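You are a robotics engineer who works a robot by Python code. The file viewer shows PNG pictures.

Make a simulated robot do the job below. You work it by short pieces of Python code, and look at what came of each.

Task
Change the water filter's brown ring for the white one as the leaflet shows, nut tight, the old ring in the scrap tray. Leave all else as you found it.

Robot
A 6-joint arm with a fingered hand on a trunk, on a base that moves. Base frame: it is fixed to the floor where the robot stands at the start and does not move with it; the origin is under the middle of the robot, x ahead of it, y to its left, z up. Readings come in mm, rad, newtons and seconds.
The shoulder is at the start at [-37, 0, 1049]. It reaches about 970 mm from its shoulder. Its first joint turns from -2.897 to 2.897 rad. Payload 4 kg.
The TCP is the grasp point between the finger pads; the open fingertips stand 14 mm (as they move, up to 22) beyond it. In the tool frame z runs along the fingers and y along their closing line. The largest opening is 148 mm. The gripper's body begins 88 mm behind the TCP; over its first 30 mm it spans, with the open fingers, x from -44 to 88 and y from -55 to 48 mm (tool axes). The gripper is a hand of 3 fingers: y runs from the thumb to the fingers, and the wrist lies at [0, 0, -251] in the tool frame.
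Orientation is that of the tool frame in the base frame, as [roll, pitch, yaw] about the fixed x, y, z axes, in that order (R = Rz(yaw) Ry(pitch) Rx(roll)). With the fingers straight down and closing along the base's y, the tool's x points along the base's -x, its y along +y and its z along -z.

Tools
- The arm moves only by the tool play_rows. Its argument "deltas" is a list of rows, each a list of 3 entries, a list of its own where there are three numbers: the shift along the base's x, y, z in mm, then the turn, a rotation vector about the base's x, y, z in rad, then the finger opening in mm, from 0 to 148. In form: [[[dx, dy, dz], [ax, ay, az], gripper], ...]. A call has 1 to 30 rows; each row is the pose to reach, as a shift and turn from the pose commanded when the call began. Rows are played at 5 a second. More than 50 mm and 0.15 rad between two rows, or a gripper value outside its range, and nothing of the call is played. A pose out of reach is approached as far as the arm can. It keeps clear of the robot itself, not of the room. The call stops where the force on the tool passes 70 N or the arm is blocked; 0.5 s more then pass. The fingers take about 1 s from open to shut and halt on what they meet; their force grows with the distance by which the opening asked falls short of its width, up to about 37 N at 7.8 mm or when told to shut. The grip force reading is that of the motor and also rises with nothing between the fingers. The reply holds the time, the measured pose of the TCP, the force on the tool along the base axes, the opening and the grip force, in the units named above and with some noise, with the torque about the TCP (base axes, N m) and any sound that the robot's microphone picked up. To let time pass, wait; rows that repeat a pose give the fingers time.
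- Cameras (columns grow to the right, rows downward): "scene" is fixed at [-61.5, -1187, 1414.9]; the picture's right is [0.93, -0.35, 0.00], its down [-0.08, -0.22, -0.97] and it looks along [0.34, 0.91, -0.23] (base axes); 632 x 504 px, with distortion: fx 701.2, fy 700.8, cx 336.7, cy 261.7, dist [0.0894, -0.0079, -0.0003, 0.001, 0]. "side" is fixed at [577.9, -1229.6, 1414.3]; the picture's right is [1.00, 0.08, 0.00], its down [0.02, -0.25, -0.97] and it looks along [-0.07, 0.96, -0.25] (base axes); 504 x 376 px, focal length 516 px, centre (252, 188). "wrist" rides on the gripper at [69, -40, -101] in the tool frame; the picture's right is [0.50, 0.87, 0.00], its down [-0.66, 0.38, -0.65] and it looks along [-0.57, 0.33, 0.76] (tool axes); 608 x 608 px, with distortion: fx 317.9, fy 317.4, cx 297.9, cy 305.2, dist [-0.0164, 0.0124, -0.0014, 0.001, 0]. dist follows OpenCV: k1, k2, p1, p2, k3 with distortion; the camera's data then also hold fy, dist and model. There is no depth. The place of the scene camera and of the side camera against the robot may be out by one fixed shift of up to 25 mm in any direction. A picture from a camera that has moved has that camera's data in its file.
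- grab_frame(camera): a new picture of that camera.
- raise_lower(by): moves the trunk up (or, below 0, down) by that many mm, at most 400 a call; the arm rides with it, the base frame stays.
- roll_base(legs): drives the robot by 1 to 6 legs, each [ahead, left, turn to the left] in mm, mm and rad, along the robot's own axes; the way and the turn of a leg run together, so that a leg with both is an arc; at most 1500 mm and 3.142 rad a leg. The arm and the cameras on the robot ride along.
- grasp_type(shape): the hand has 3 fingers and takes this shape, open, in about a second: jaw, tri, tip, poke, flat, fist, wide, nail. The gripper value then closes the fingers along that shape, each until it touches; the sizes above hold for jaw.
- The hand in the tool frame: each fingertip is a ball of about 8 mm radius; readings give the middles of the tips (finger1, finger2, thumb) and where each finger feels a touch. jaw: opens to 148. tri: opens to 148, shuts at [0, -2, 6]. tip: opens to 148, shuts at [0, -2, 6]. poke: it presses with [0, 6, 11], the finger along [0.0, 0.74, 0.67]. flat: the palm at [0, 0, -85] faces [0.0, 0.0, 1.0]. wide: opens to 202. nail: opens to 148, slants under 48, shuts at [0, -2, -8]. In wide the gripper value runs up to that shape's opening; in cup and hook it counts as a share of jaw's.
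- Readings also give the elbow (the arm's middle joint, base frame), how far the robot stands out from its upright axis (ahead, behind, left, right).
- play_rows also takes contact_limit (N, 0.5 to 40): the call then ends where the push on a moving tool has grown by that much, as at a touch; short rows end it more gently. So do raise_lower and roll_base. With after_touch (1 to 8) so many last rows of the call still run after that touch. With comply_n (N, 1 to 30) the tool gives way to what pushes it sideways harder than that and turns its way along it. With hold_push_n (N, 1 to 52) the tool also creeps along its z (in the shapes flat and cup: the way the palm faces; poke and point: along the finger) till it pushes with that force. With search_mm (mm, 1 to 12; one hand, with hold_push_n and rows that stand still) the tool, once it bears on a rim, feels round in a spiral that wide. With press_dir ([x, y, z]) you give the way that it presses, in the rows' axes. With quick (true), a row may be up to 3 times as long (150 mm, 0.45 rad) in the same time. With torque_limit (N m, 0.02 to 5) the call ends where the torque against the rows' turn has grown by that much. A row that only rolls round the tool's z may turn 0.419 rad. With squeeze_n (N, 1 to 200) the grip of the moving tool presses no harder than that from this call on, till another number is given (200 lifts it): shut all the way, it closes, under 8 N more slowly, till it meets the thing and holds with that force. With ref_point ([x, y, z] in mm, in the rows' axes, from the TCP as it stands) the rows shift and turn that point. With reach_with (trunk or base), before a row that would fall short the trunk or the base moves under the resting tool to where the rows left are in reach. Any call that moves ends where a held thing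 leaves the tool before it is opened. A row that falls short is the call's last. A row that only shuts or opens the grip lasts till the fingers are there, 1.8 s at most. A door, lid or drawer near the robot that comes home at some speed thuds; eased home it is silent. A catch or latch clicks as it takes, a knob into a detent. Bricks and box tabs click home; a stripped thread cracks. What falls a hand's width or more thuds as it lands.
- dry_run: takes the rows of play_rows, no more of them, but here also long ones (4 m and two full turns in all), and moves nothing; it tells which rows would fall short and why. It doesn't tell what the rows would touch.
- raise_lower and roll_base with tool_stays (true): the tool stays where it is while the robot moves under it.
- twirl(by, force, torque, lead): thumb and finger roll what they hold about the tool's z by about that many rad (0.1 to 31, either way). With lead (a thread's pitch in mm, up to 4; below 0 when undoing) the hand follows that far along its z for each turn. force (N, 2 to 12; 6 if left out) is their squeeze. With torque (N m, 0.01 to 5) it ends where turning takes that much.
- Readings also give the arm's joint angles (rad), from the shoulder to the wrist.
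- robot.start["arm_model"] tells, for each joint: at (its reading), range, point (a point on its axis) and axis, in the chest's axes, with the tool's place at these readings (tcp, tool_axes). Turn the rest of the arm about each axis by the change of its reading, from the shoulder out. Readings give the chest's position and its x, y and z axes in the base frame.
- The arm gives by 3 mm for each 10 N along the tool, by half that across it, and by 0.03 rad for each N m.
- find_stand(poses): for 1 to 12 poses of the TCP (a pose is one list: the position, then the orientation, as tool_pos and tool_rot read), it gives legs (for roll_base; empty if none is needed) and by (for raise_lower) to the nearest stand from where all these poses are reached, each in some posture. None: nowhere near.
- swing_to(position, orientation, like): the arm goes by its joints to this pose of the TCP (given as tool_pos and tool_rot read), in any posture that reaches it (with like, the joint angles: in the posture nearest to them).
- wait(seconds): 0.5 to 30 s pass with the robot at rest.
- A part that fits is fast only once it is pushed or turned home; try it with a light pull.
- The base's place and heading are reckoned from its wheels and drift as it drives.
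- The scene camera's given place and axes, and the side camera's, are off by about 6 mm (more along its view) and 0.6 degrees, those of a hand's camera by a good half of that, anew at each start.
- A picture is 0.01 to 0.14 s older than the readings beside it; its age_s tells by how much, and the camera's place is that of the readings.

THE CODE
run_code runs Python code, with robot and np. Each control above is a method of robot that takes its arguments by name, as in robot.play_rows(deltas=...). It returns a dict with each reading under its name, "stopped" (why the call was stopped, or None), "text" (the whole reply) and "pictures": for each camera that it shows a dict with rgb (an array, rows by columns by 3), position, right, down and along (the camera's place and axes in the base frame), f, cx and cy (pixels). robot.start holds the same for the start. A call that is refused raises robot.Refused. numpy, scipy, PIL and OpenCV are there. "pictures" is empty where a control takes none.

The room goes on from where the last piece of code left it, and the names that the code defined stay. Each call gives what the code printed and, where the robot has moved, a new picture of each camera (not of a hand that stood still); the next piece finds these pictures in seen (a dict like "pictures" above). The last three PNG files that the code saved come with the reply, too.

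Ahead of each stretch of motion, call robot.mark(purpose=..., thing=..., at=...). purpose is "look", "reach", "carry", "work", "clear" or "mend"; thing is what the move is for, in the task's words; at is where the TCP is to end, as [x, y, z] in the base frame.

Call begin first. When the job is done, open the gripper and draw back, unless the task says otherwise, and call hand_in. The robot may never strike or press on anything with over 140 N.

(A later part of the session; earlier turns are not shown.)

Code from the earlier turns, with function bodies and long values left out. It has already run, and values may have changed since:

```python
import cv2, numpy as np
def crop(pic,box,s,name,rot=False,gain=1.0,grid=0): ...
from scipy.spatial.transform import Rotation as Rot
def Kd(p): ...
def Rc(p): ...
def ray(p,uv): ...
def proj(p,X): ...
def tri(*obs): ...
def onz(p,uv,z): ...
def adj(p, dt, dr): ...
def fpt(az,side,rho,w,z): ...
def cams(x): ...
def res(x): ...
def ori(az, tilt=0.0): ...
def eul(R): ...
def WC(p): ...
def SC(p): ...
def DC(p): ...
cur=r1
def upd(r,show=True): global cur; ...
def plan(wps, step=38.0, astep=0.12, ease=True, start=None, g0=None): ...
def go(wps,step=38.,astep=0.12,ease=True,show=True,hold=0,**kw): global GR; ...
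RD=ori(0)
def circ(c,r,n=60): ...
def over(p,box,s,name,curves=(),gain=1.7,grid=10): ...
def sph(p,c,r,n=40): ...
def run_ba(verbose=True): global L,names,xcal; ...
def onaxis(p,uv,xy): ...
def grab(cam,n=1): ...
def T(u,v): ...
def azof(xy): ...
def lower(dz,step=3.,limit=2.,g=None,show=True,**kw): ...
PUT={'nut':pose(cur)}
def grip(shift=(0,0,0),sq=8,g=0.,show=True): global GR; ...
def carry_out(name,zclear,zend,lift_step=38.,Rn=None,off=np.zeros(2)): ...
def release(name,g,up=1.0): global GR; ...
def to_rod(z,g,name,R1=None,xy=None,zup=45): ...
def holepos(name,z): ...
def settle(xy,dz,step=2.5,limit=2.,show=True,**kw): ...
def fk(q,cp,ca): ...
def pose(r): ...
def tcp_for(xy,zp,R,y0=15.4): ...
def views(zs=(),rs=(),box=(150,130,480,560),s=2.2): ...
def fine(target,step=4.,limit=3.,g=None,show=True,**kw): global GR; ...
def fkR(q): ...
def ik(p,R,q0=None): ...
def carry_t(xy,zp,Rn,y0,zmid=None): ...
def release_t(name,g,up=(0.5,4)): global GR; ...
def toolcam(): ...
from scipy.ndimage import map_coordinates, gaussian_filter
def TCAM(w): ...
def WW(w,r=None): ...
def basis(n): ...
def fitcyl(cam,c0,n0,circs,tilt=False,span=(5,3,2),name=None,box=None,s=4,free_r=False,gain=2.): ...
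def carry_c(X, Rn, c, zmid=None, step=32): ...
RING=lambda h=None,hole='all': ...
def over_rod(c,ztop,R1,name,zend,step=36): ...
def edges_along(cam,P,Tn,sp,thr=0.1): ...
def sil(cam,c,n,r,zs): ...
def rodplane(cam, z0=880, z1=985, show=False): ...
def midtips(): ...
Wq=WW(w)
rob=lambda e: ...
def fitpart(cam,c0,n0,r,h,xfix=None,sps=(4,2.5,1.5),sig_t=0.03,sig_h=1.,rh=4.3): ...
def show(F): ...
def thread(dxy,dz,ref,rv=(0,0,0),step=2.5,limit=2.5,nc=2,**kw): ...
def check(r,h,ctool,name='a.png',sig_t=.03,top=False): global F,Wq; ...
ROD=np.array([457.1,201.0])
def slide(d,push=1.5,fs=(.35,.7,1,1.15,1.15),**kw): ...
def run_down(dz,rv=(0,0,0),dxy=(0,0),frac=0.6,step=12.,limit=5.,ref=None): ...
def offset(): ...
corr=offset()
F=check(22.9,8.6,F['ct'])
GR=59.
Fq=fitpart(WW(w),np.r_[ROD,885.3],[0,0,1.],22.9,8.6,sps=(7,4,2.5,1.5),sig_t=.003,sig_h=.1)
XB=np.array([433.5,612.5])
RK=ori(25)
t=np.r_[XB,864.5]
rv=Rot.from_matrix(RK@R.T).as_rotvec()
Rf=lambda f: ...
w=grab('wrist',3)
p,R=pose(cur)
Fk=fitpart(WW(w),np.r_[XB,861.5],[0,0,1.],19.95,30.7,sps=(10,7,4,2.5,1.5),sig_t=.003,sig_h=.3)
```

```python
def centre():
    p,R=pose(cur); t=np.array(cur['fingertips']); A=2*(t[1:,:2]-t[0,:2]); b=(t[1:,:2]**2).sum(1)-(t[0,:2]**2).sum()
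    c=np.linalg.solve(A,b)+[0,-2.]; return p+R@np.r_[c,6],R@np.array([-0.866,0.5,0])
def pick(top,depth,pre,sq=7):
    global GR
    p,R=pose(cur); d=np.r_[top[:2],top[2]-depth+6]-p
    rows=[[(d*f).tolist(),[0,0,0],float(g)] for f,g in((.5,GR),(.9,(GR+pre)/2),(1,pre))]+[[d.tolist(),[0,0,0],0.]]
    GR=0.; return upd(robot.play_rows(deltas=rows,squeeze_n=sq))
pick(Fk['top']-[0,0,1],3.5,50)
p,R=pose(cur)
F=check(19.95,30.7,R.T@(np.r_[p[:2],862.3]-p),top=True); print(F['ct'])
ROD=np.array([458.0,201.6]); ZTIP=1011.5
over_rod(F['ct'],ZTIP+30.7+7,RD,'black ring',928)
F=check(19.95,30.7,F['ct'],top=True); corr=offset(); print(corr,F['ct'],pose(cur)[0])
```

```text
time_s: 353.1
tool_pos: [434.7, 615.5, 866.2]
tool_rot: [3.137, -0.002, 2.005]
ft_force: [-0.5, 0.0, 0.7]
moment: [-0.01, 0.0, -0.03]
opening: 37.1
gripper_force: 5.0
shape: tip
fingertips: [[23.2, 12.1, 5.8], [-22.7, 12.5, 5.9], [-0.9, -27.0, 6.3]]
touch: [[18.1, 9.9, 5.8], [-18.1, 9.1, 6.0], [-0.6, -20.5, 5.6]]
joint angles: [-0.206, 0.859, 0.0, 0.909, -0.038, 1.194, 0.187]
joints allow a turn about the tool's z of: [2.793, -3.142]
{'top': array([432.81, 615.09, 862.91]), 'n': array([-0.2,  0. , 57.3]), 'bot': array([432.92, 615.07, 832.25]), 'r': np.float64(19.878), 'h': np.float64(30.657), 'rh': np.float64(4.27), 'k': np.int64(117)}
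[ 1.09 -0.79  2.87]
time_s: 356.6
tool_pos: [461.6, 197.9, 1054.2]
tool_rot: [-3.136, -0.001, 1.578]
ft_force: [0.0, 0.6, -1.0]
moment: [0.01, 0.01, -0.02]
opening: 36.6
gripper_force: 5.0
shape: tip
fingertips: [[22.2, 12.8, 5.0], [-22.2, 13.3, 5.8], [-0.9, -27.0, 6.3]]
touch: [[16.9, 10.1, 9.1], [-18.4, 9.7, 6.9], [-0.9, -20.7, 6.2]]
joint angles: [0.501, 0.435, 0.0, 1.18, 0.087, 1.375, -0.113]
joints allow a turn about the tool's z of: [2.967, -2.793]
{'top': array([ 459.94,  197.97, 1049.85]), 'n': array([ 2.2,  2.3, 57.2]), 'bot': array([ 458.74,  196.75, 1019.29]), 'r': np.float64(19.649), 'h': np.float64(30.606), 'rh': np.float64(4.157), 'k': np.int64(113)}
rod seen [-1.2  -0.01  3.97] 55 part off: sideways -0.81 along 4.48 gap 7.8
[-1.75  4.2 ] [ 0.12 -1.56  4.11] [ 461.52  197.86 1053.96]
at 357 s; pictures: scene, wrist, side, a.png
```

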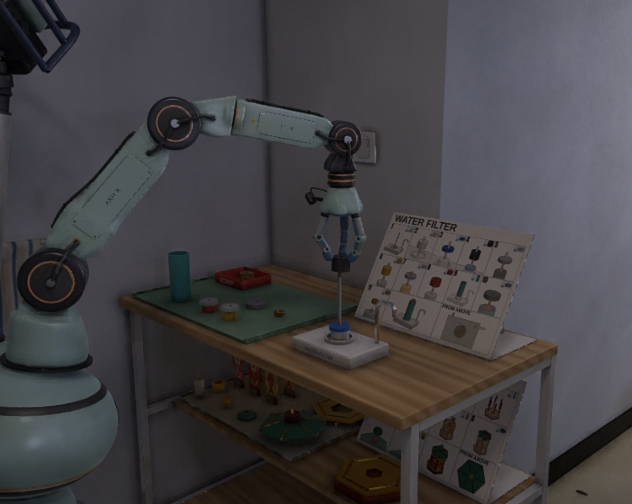

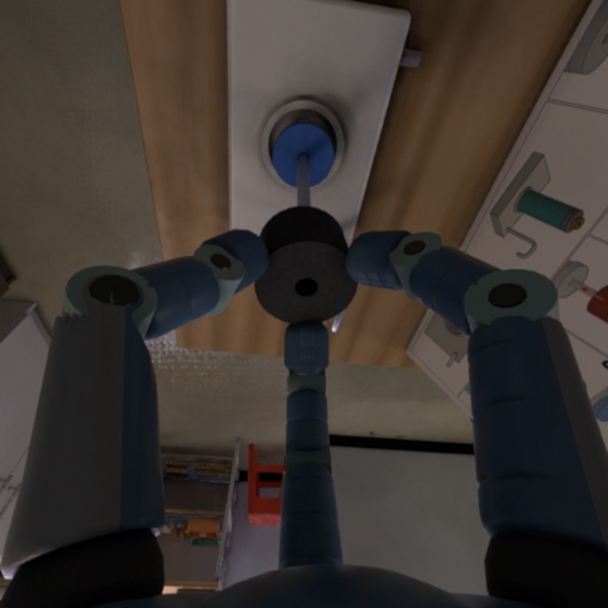

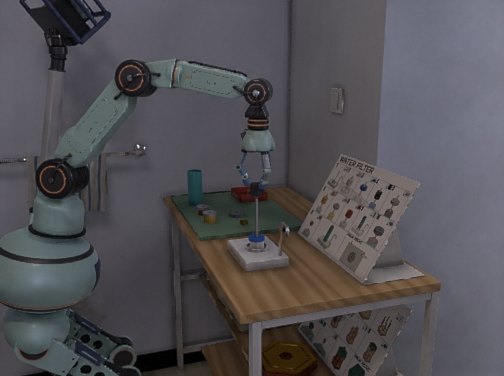

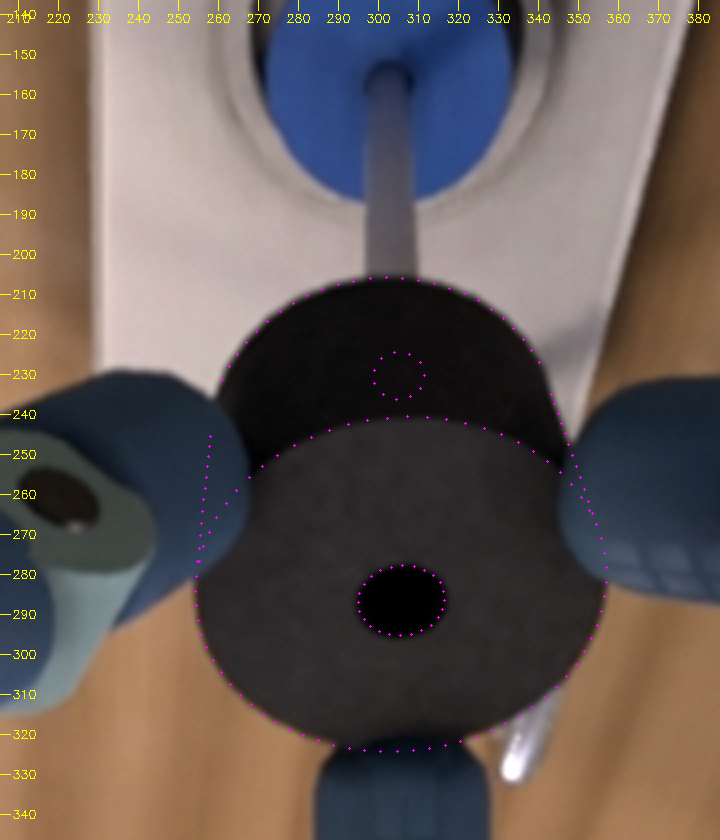

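```python
s_=grab('scene',10); d_=grab('side',10)
crop(s_,(318,245,360,290),20,'b.png',gain=1.8,grid=5);crop(d_,(240,172,274,208),24,'c.png',gain=1.6,grid=5)
def halfedge(pic,v0,v1,u0,u1):
    # place of the strongest step between u0 and u1, in the mean of rows v0..v1
    a=pic['rgb'][v0:v1+1].astype(float).mean(0); u=np.arange(u0,u1+.01,.05)
    g=np.sqrt(sum(np.gradient(map_coordinates(a[:,k],[u],order=3))**2 for k in range(3))); return u[g.argmax()]
print('scene ring',halfedge(s_,265,267,328,334),halfedge(s_,265,267,346,352),'rod',halfedge(s_,272,275,335,338.5),halfedge(s_,272,275,339.3,343))
print('side ring',halfedge(d_,189,191,246,252),halfedge(d_,189,191,261,267),'rod',halfedge(d_,208,214,253,255.6),halfedge(d_,208,214,256.6,259))
F2=fitpart(Wq,F['top'],F['n'],20.,30.7,sps=(3,2,1.5),sig_t=.05,sig_h=.2); show(F2)
for cam in (SC(s_),DC(d_)): print(proj(cam,[F['bot'],F2['bot'],np.r_[ROD,1015]]))
```

```text
scene ring 331.25000000000074 349.5000000000008 rod 337.40000000000055 340.4500000000003
side ring 249.5500000000008 263.85000000000065 rod 255.6000000000006 257.5000000000002
{'top': array([ 460.62,  196.93, 1048.16]), 'n': array([ 2.5,  2.2, 57.2]), 'bot': array([ 459.28,  195.77, 1017.51]), 'r': np.float64(19.997), 'h': np.float64(30.703), 'rh': np.float64(4.23), 'k': np.int64(117)}
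[[339.92 267.73]
 [340.31 268.6 ]
 [338.81 269.13]]
[[256.22 192.46]
 [256.39 193.16]
 [256.08 193.47]]
at 357 s; pictures: b.png, c.png
```

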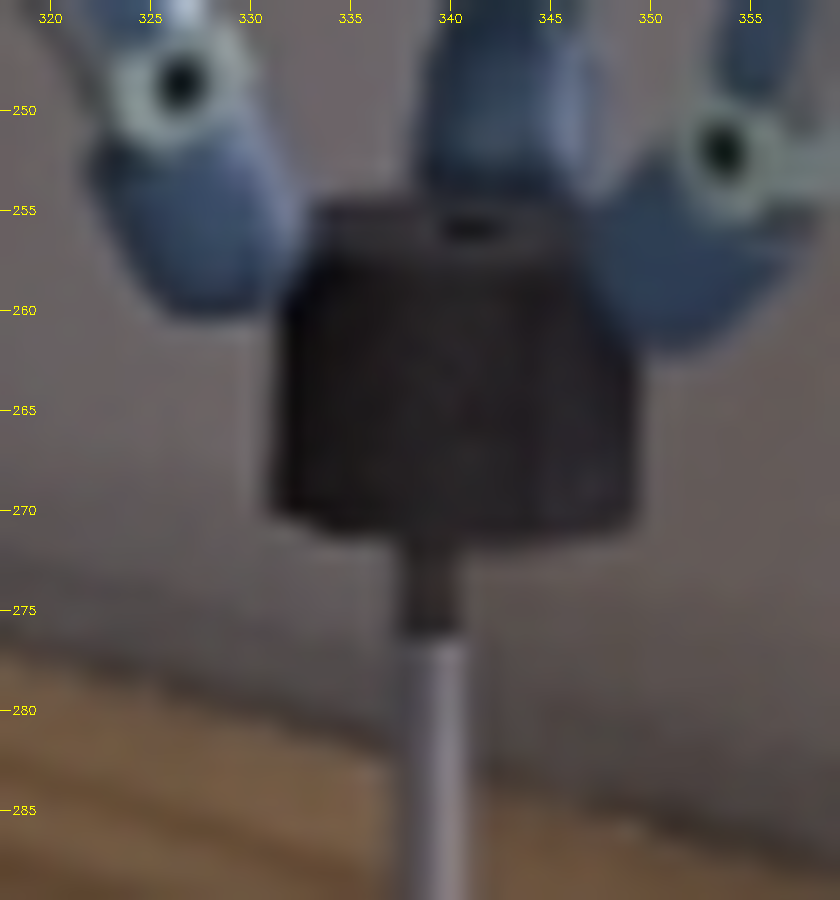

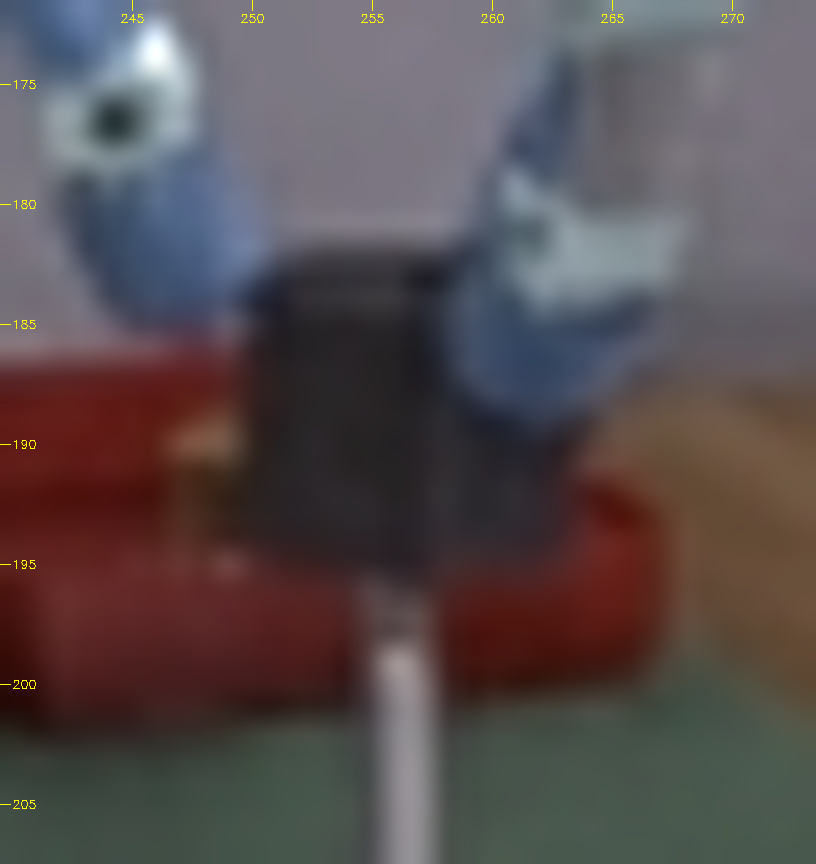

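```python
thread((-1.4,4.1),16,[459,196.3,1018.4],rv=(0.036,-0.038,0),step=2.,limit=2.,nc=2)
F=check(19.9,30.7,F['ct']+[0,0,.8],top=True); corr=offset(); print(corr,F['ct'])
```

```text
time_s: 357.9
tool_pos: [457.8, 200.8, 1049.0]
tool_rot: [3.109, -0.033, 1.58]
ft_force: [0.0, -0.2, 1.0]
moment: [0.04, -0.07, 0.03]
opening: 37.7
gripper_force: 5.9
shape: tip
fingertips: [[21.6, 12.8, 6.0], [-22.2, 13.3, 5.8], [-0.9, -27.0, 6.3]]
touch: [[17.4, 9.9, 8.8], [-19.9, 8.7, 6.3], [-1.3, -21.3, 6.9]]
joint angles: [0.513, 0.394, 0.0, 1.264, 0.129, 1.299, -0.141]
joints allow a turn about the tool's z of: [3.142, -2.793]
stopped in row 4: the force on the tool changed by as much as was asked; the commanded pose now lies on the row's line, as far along as the tool got
{'top': array([ 455.88,  200.88, 1045.3 ]), 'n': array([ 0.4,  0.7, 57.3]), 'bot': array([ 455.68,  200.51, 1014.71]), 'r': np.float64(19.675), 'h': np.float64(30.59), 'rh': np.float64(4.17), 'k': np.int64(109)}
rod seen [-0.4  -0.    3.76] 54 part off: sideways -2.10 along -0.58 gap 3.2
[2.01 0.84] [ 0.01 -1.52  3.86]
at 358 s; pictures: scene, wrist, side, a.png
```

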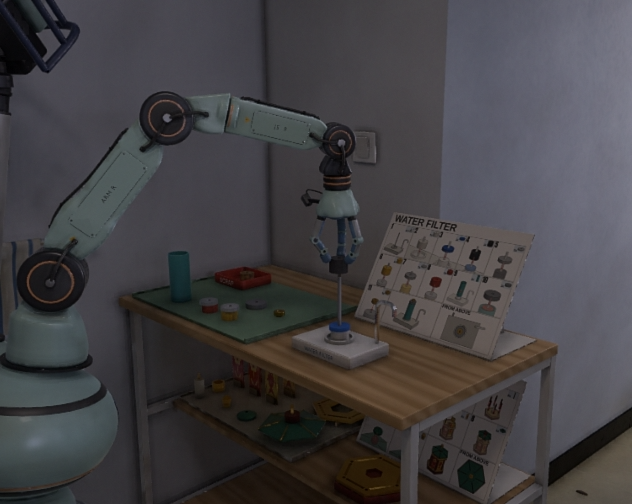

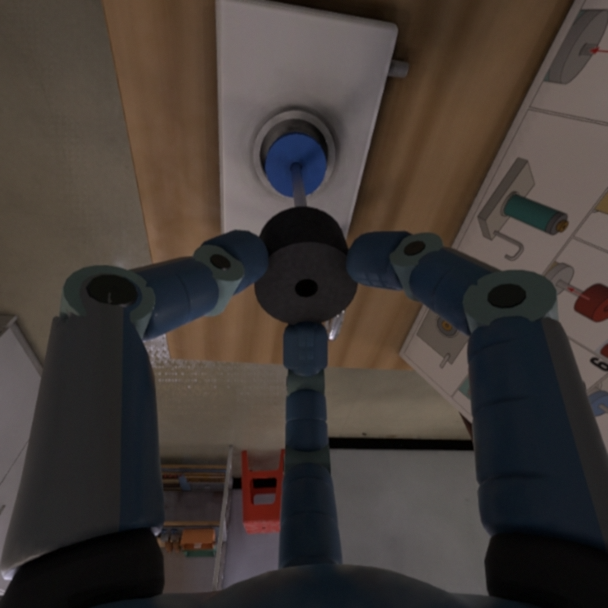

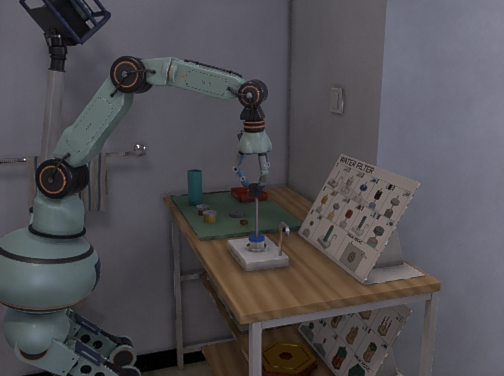

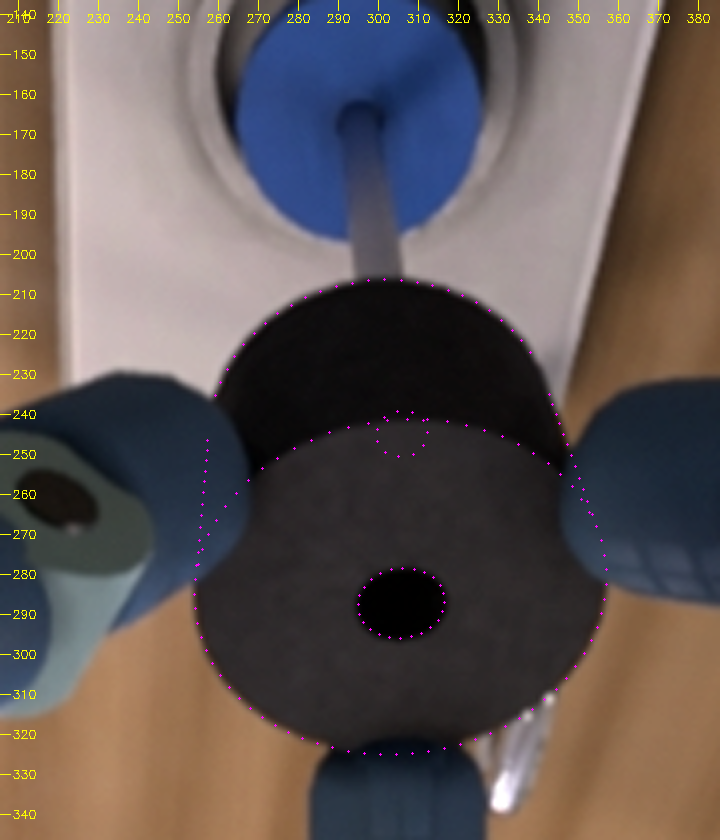

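```python
slide((1.5,1.3),fs=(.35,.7,1,1.1,1.1))
F=check(19.9,30.7,F['ct'],top=True); corr=offset(); print(corr,F['ct'])
```

```text
time_s: 359.1
tool_pos: [459.2, 203.0, 1046.7]
tool_rot: [3.109, -0.033, 1.58]
ft_force: [0.2, -0.8, 0.1]
moment: [0.0, 0.02, 0.04]
opening: 38.3
gripper_force: 5.4
shape: tip
fingertips: [[21.6, 12.8, 6.0], [-22.2, 13.3, 5.8], [-0.9, -27.0, 6.3]]
touch: [[17.0, 10.3, 8.1], [-18.8, 8.7, 6.4], [-0.8, -21.6, 5.4]]
joint angles: [0.51, 0.403, 0.0, 1.255, 0.129, 1.299, -0.136]
joints allow a turn about the tool's z of: [3.142, -2.793]
{'top': array([ 458.04,  202.61, 1042.76]), 'n': array([ 1. ,  1.3, 57.3]), 'bot': array([ 457.51,  201.93, 1012.17]), 'r': np.float64(19.681), 'h': np.float64(30.6), 'rh': np.float64(4.193), 'k': np.int64(110)}
rod seen [-0.62 -0.    3.9 ] 50 part off: sideways 0.41 along -0.55 gap 0.7
[-0.01 -0.69] [ 0.04 -1.49  4.16]
at 359 s; pictures: scene, wrist, side, a.png
```

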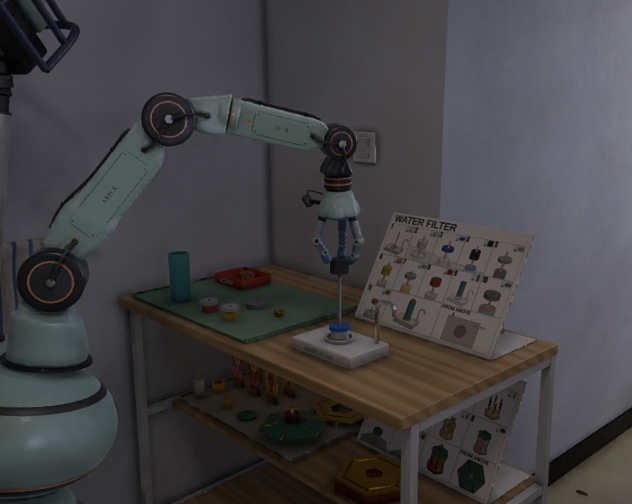

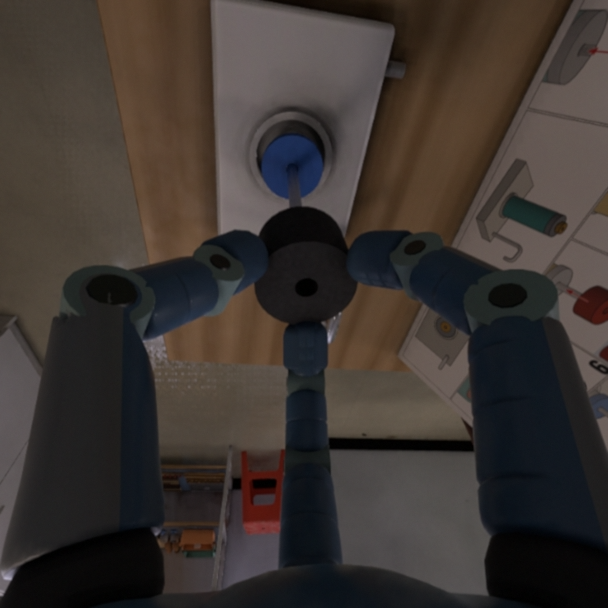

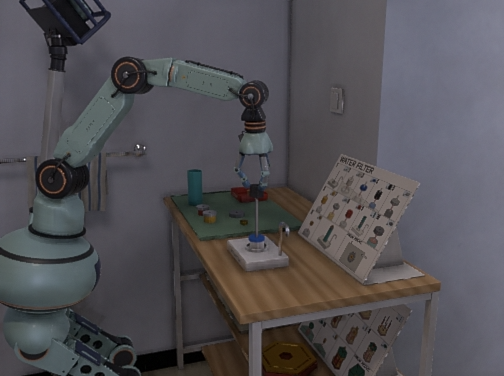

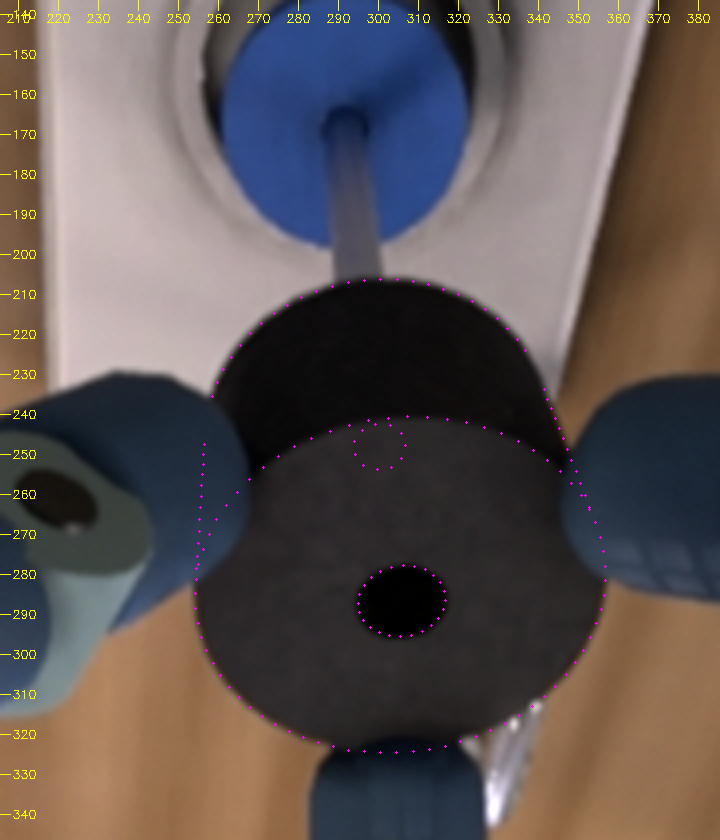

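```python
robot.mark(purpose="work",thing="black ring",at=[459,202,929])
run_down(117.5,dxy=(-0.4,-0.8),frac=0.2,limit=4,ref=pose(cur)[0])
F=check(19.9,30.7,F['ct'],top=True)
```

```text
time_s: 360.5
tool_pos: [459.5, 203.5, 1036.6]
tool_rot: [3.109, -0.033, 1.58]
ft_force: [-0.6, -0.2, -0.6]
moment: [-0.03, -0.01, 0.01]
opening: 37.6
gripper_force: 5.5
shape: tip
fingertips: [[22.1, 12.5, 5.8], [-22.2, 13.3, 5.8], [-0.9, -27.0, 6.3]]
touch: [[16.9, 8.3, 7.8], [-17.7, 8.9, 5.7], [-0.8, -21.2, 6.1]]
joint angles: [0.508, 0.405, 0.0, 1.285, 0.129, 1.269, -0.138]
joints allow a turn about the tool's z of: [3.142, -2.793]
stopped in row 2: the force on the tool changed by as much as was asked; the commanded pose now lies on the row's line, as far along as the tool got
{'top': array([ 457.18,  202.97, 1031.73]), 'n': array([ 0.2,  2.3, 57.3]), 'bot': array([ 457.1 ,  201.75, 1001.13]), 'r': np.float64(19.73), 'h': np.float64(30.63), 'rh': np.float64(4.207), 'k': np.int64(111)}
at 361 s; pictures: scene, wrist, side, a.png
```

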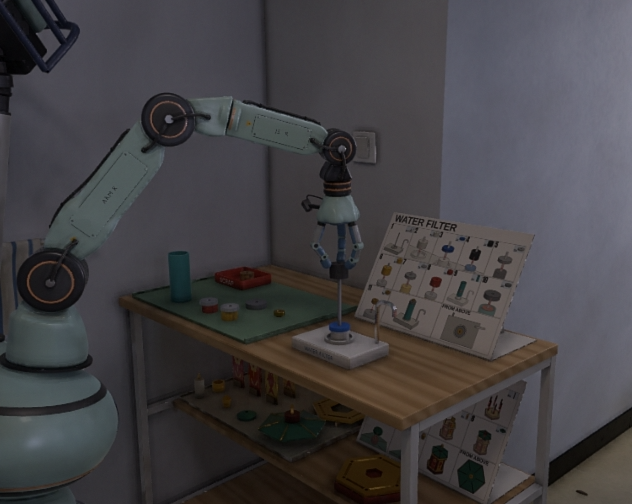

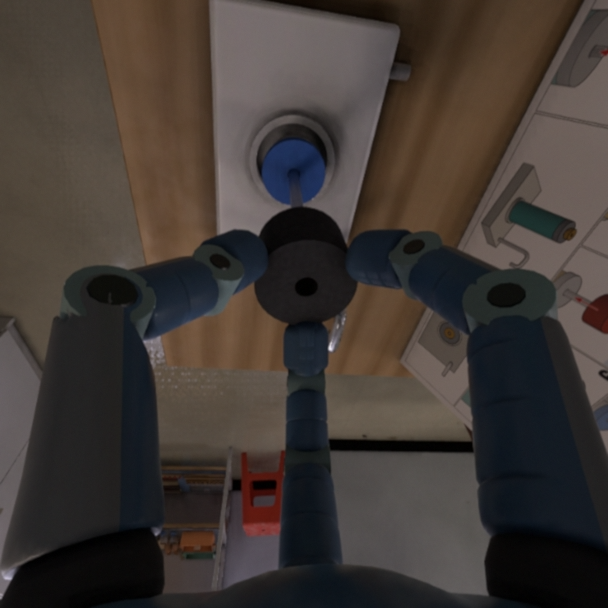

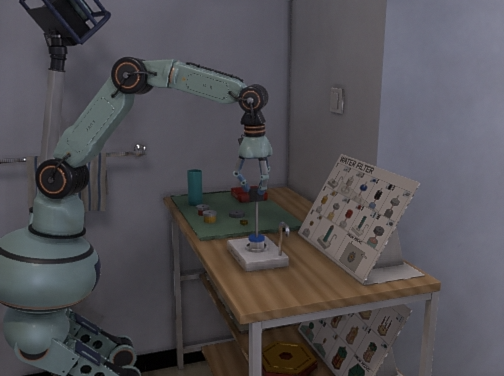

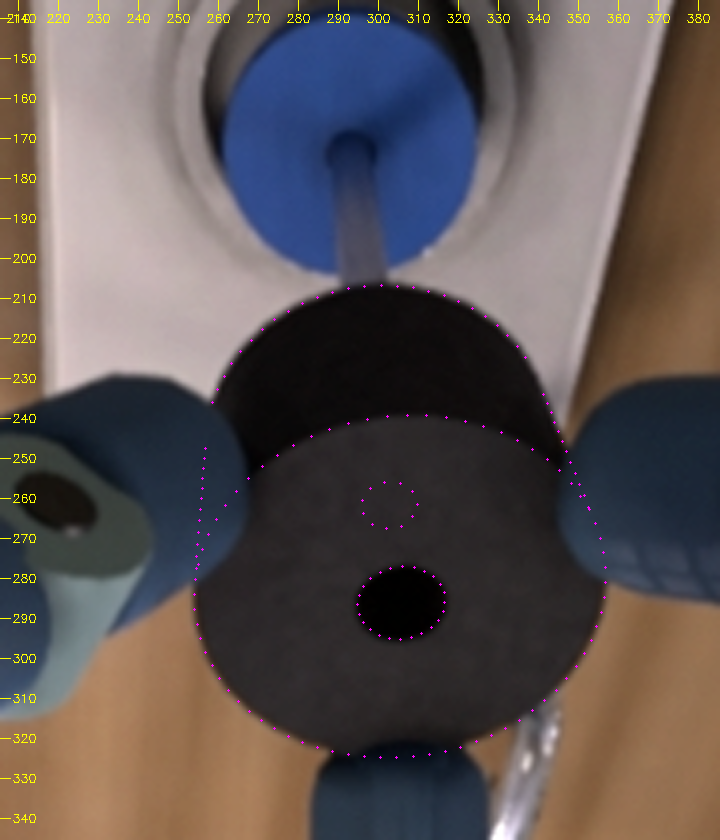

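```python
run_down(107.5,dxy=(0,-1.3),frac=0.1,limit=5,ref=pose(cur)[0])
F=check(19.9,30.7,F['ct'],top=True)
```

```text
time_s: 365.2
tool_pos: [458.2, 201.0, 927.9]
tool_rot: [3.109, -0.033, 1.58]
ft_force: [-0.1, 0.2, 0.2]
moment: [-0.01, -0.04, 0.01]
opening: 38.3
gripper_force: 4.5
shape: tip
fingertips: [[22.2, 13.2, 5.3], [-23.0, 13.1, 5.4], [-0.9, -27.0, 6.3]]
touch: [[17.3, 10.1, 7.9], [-17.6, 8.5, 6.9], [-0.3, -21.4, 5.2]]
joint angles: [0.494, 0.497, 0.0, 1.45, 0.143, 1.011, -0.162]
joints allow a turn about the tool's z of: [3.142, -2.793]
{'top': array([457.17, 201.02, 923.2 ]), 'n': array([ 0.8,  0.7, 57.3]), 'bot': array([456.71, 200.64, 892.41]), 'r': np.float64(19.747), 'h': np.float64(30.793), 'rh': np.float64(4.416), 'k': np.int64(104)}
at 365 s; pictures: scene, wrist, side, a.png
```

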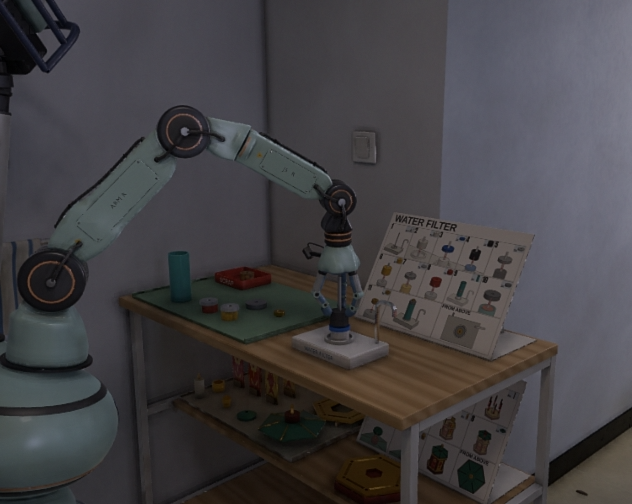

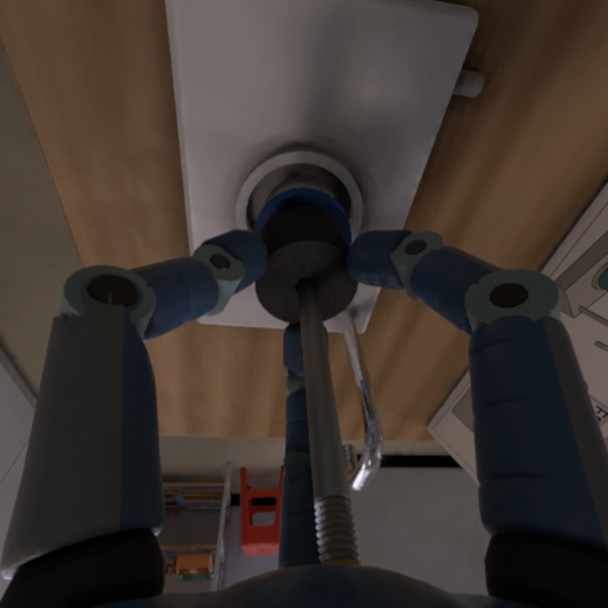

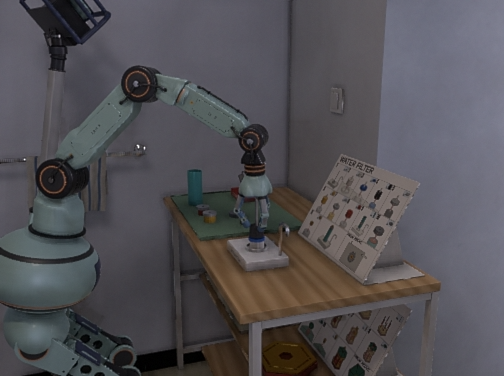

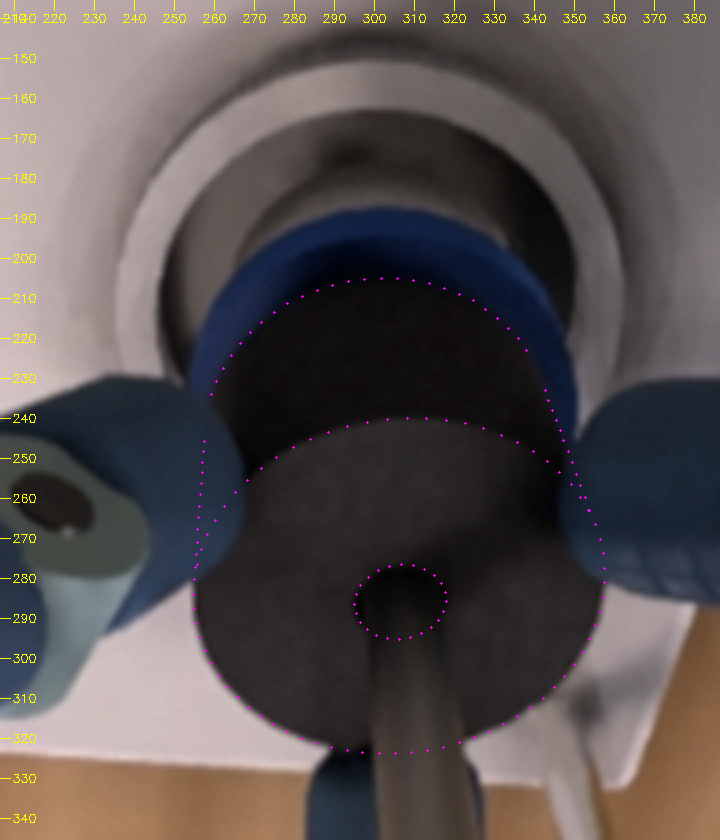

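```python
def let_go(name,g,r,h,ztop):
    global GR
    p,R=pose(cur); robot.mark(purpose="clear",thing=name,at=[*p[:2].tolist(),1035])
    o=cur['opening']; upd(robot.play_rows(deltas=[[[0,0,0.3],[0,0,0],o+8],[[0,0,2],[0,0,0],float(g)]]),False); GR=float(g)
    w=grab('wrist',2); Fq=fitpart(WW(w),np.r_[ROD,ztop],[0,0,1.],r,h,sps=(7,4,2.5,1.5),sig_t=.003,sig_h=.1); show(Fq)
    over(WW(w),(200,150,420,370),3.5,'b.png',[Fq['pts']],gain=2)
def from_rod(xy,z,g,name,Rn=None,zclear=1036):
    p,R=pose(cur); xy=np.array(xy); Rn=ori(azof(xy)) if Rn is None else Rn
    robot.mark(purpose="reach",thing=name,at=[*xy.tolist(),z-13])
    rv=Rot.from_matrix(Rn@R.T).as_rotvec(); Rf=lambda f:Rot.from_rotvec(f*rv).as_matrix()@R
    zm=max(z+60,0.5*(zclear+z)+40); wp=[]
    if p[2]<zclear-20: wp.append(([*p[:2],zclear-12],R,GR))
    return go(wp+[([*(p[:2]*0.97+xy*0.03),zclear+6],Rf(.03),GR),([*(0.3*p[:2]+0.7*xy),zm],Rf(.7),g),([*xy,z+28],Rn,g),([*xy,z],Rn,g)],step=40)
def look_part(top,r,h,gain=2):
    w=grab('wrist',3); Fk=fitpart(WW(w),np.array(top,float),[0,0,1.],r,h,sps=(10,7,4,2.5,1.5),sig_t=.003,sig_h=.3); show(Fk)
    over(WW(w),(200,160,420,370),4,'a.png',[Fk['pts']],gain=gain); return Fk
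let_go('black ring',56,19.95,30.7,916)
X=PUT['grey5'][0]
from_rod(X[:2],879,64,'lower grey disc')
Fk=look_part([*X[:2],865],22.9,8.8)
```

```text
{'top': array([457.43, 200.22, 918.58]), 'n': array([-0. ,  0.1, 57.3]), 'bot': array([457.46, 200.19, 887.88]), 'r': np.float64(19.967), 'h': np.float64(30.697), 'rh': np.float64(4.319), 'k': np.int64(130)}
time_s: 370.1
tool_pos: [271.7, 500.7, 879.0]
tool_rot: [3.138, 0.0, 2.162]
ft_force: [0.0, 0.0, -0.7]
moment: [0.0, -0.01, 0.03]
opening: 63.5
gripper_force: 0.1
shape: tip
fingertips: [[35.0, 19.6, 5.5], [-34.8, 20.6, 5.3], [1.1, -41.1, 6.0]]
joint angles: [-0.208, 0.335, 0.0, 1.88, -0.054, 0.747, 0.059]
joints allow a turn about the tool's z of: [2.967, -2.967]
{'top': array([270.21, 500.3 , 866.29]), 'n': array([ 0. ,  0. , 57.3]), 'bot': array([270.21, 500.29, 857.5 ]), 'r': np.float64(22.905), 'h': np.float64(8.789), 'rh': np.float64(4.195), 'k': np.int64(123)}
at 370 s; pictures: scene, wrist, side, b.png, a.png
```

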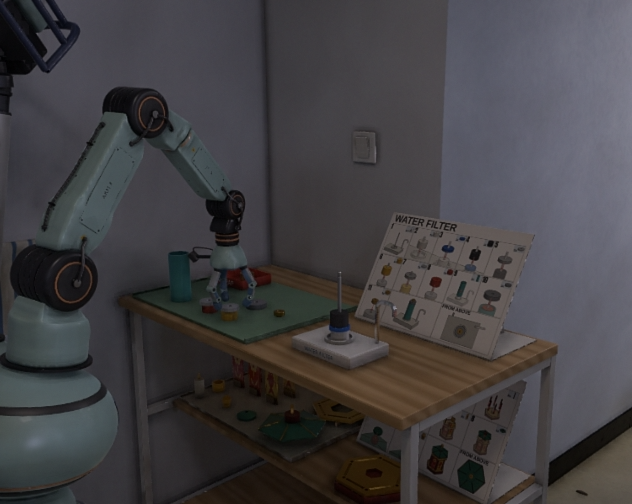

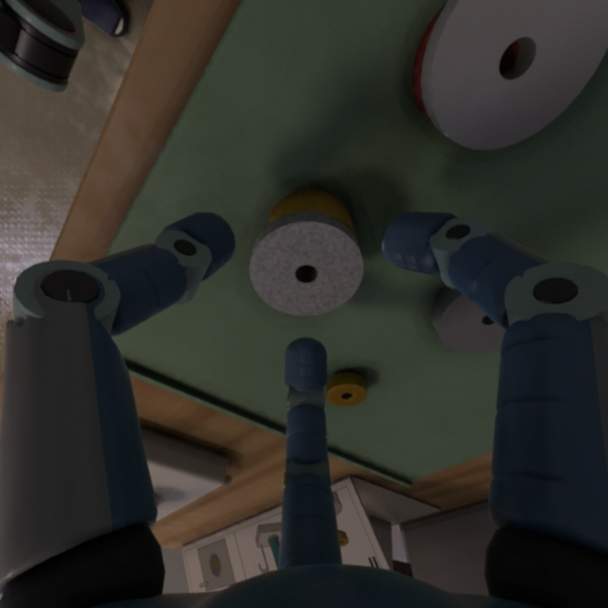

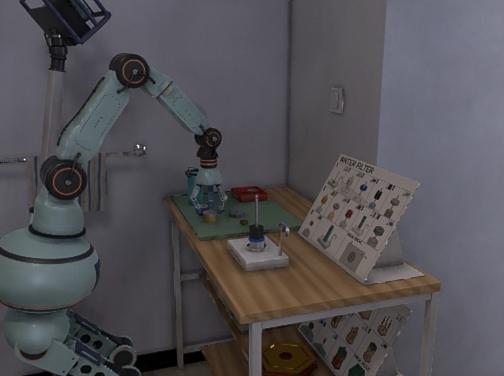

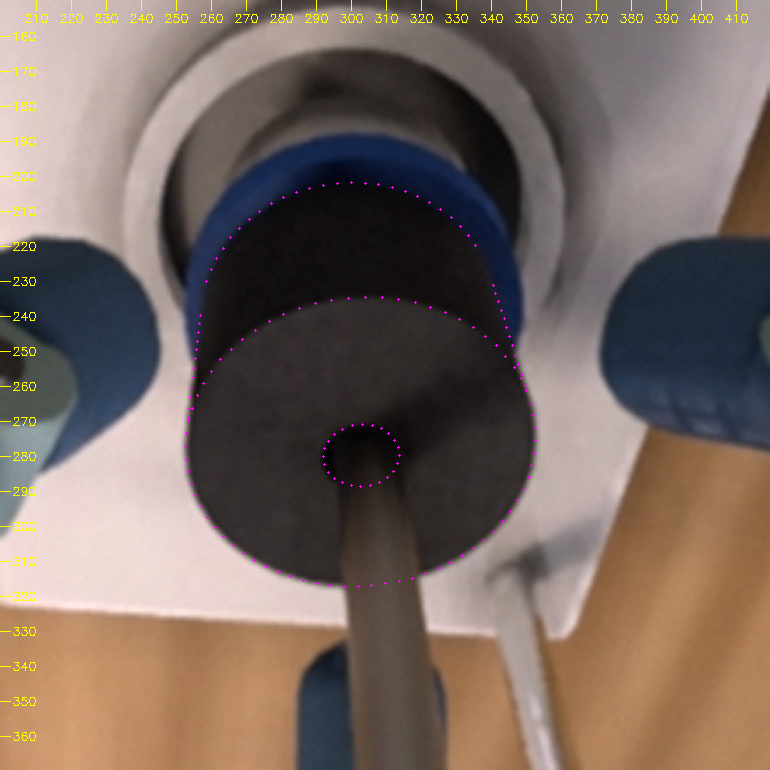

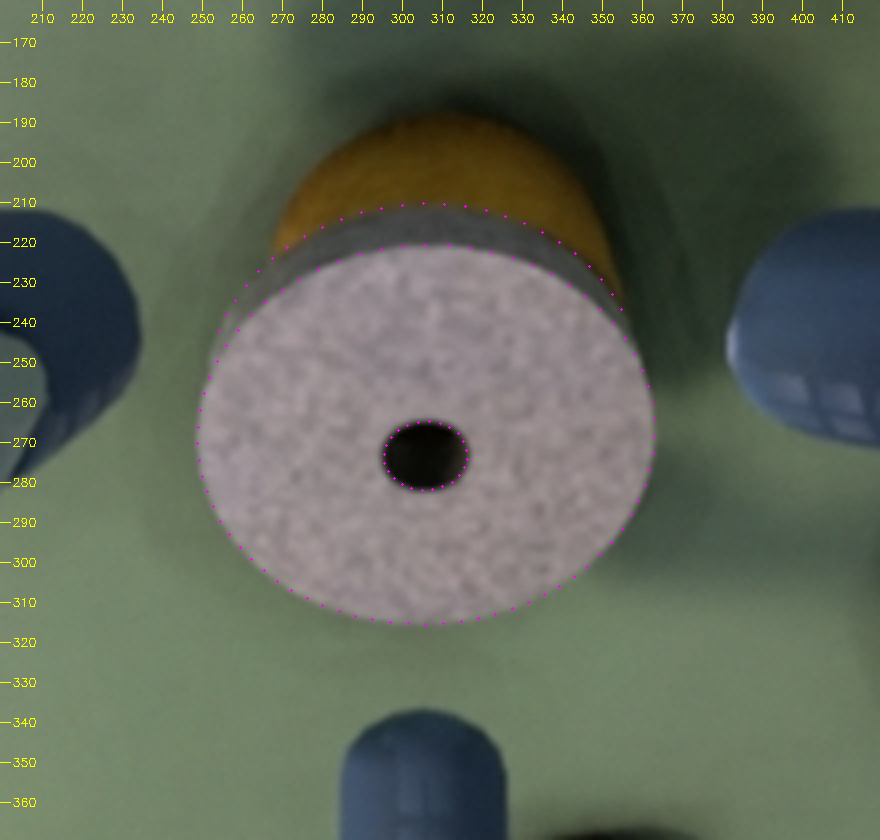

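```python
pick(Fk['top']-[0,0,1],4.2,55,sq=8)
p,R=pose(cur)
F=check(22.9,8.8,R.T@(np.r_[p[:2],865.5]-p),top=True); print(F['ct'])
assert F['ct'][2]<4.
ROD=np.array([457.7,201.3]); ZTIP=1012.
over_rod(F['ct'],ZTIP+8.8+7,RD,'lower grey disc',928)
F=check(22.9,8.8,F['ct'],top=True); corr=offset(); print(corr,F['ct'],pose(cur)[0])
s_=grab('scene',8); crop(s_,(318,255,360,345),9,'b.png',gain=1.8,grid=5)
```

```text
time_s: 372.1
tool_pos: [269.4, 500.2, 867.3]
tool_rot: [3.138, -0.002, 2.162]
ft_force: [0.2, 0.5, -0.1]
moment: [0.01, -0.02, -0.01]
opening: 42.5
gripper_force: 8.1
shape: tip
fingertips: [[25.6, 14.0, 6.3], [-25.3, 15.2, 5.8], [0.3, -28.9, 5.7]]
touch: [[19.2, 10.7, 5.4], [-20.7, 11.4, 5.9], [-1.1, -24.2, 5.8]]
joint angles: [-0.209, 0.349, 0.0, 1.897, -0.056, 0.714, 0.063]
joints allow a turn about the tool's z of: [2.967, -2.967]
{'top': array([268.47, 500.23, 866.18]), 'n': array([ 0.2, -0.1, 57.3]), 'bot': array([268.44, 500.24, 857.34]), 'r': np.float64(22.937), 'h': np.float64(8.843), 'rh': np.float64(4.203), 'k': np.int64(106)}
[ 0.44 -0.71  1.36]
time_s: 375.1
tool_pos: [458.7, 199.3, 1028.2]
tool_rot: [3.141, 0.001, 1.572]
ft_force: [-0.3, -0.6, -0.3]
moment: [-0.02, 0.0, -0.01]
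opening: 42.7
gripper_force: 7.4
shape: tip
fingertips: [[25.6, 14.0, 6.3], [-24.7, 13.8, 6.4], [0.3, -28.9, 5.7]]
touch: [[19.6, 11.8, 6.4], [-21.8, 11.1, 5.6], [-1.5, -23.2, 5.3]]
joint angles: [0.494, 0.433, 0.0, 1.257, 0.089, 1.293, -0.108]
joints allow a turn about the tool's z of: [2.967, -2.793]
{'top': array([ 458.02,  200.35, 1027.7 ]), 'n': array([-0.1,  0.1, 57.3]), 'bot': array([ 458.03,  200.33, 1019.37]), 'r': np.float64(22.681), 'h': np.float64(8.331), 'rh': np.float64(4.18), 'k': np.int64(101)}
rod seen [-0.42  0.    3.79] 48 part off: sideways 0.16 along 0.99 gap 7.4
[-0.68  0.74] [ 0.7  -1.03  0.47] [ 459.05  199.65 1028.18]
at 375 s; pictures: scene, wrist, side, a.png, b.png
```

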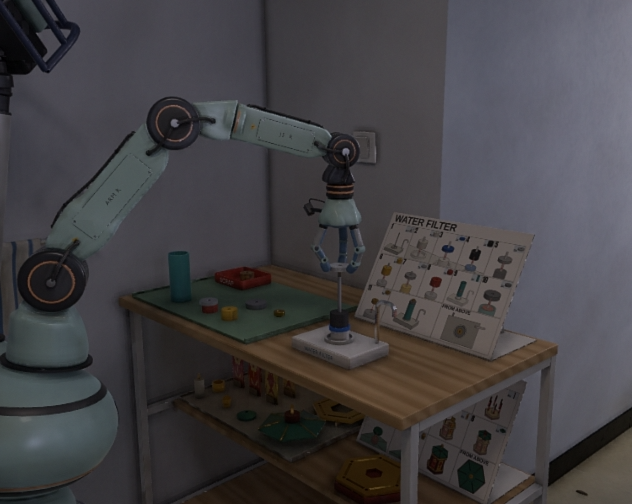

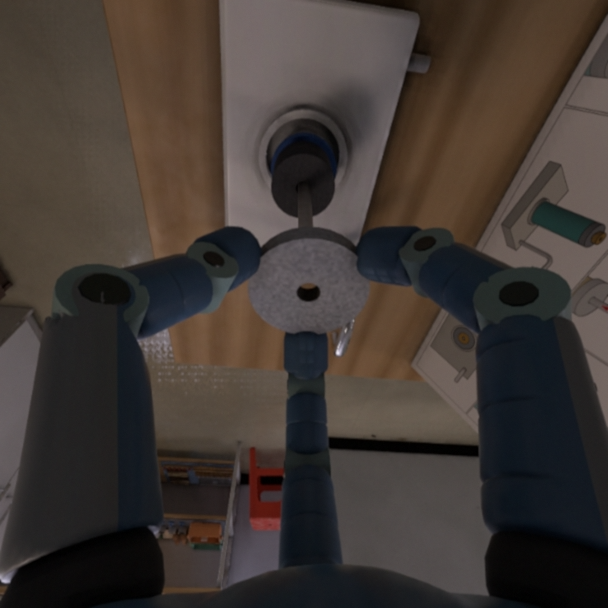

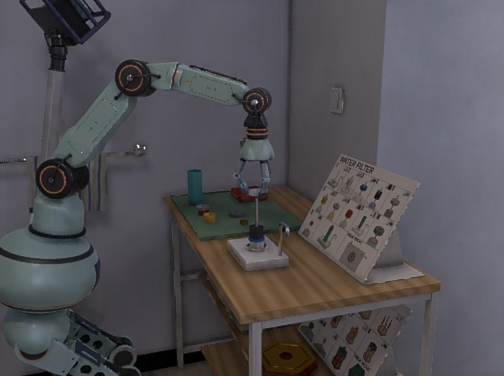

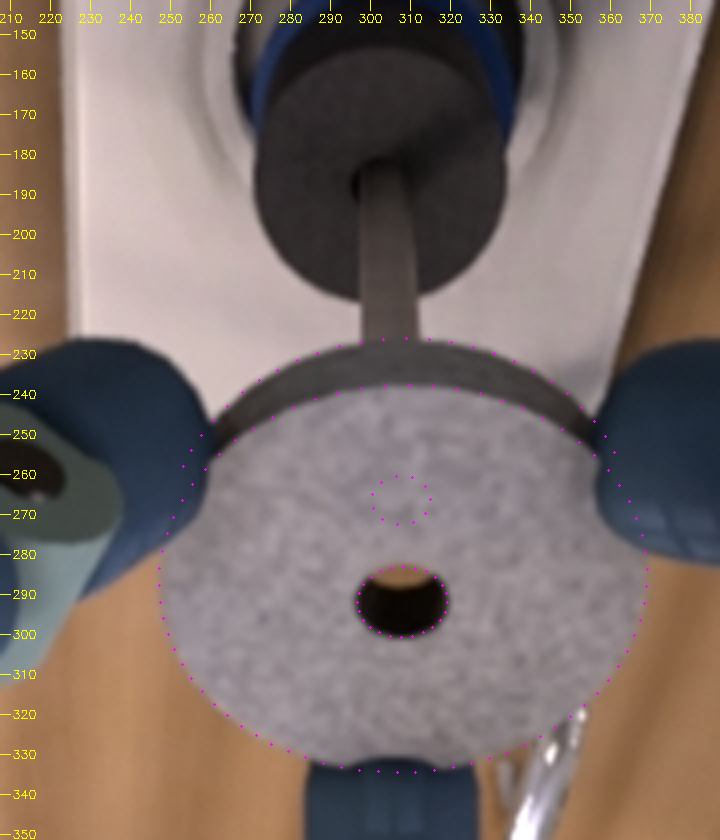

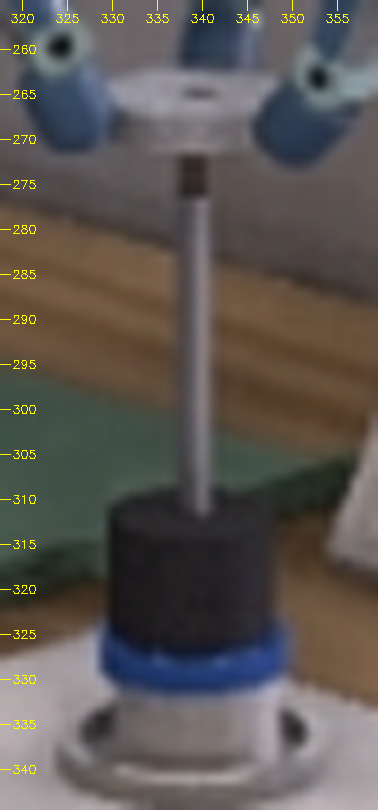

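```python
thread((-0.8,1.2),16,F['bot'],step=2.3,limit=2.5)
F=check(22.9,8.8,F['ct'],top=True); corr=offset(); print(corr,F['ct'])
```

```text
time_s: 376.8
tool_pos: [456.2, 201.9, 1021.2]
tool_rot: [3.137, -0.001, 1.572]
ft_force: [0.9, 0.1, -0.2]
moment: [-0.03, -0.01, 0.02]
opening: 42.5
gripper_force: 7.8
shape: tip
fingertips: [[25.6, 14.0, 6.3], [-24.7, 13.8, 6.4], [0.3, -28.9, 5.7]]
touch: [[19.9, 11.0, 5.8], [-20.7, 11.1, 6.3], [-0.4, -24.1, 5.3]]
joint angles: [0.49, 0.429, 0.0, 1.283, 0.087, 1.269, -0.105]
joints allow a turn about the tool's z of: [2.967, -2.793]
stopped in row 6: the force on the tool changed by as much as was asked; the commanded pose now lies on the row's line, as far along as the tool got
{'top': array([ 455.9 ,  202.34, 1020.75]), 'n': array([-0.1,  0.2, 57.3]), 'bot': array([ 455.92,  202.31, 1012.38]), 'r': np.float64(22.711), 'h': np.float64(8.368), 'rh': np.float64(4.138), 'k': np.int64(103)}
rod seen [-0.26 -0.    3.87] 32 part off: sideways -0.64 along -1.84 gap 0.4
[ 1.57 -1.16] [ 0.81 -0.92  0.57]
at 377 s; pictures: scene, wrist, side, a.png
```

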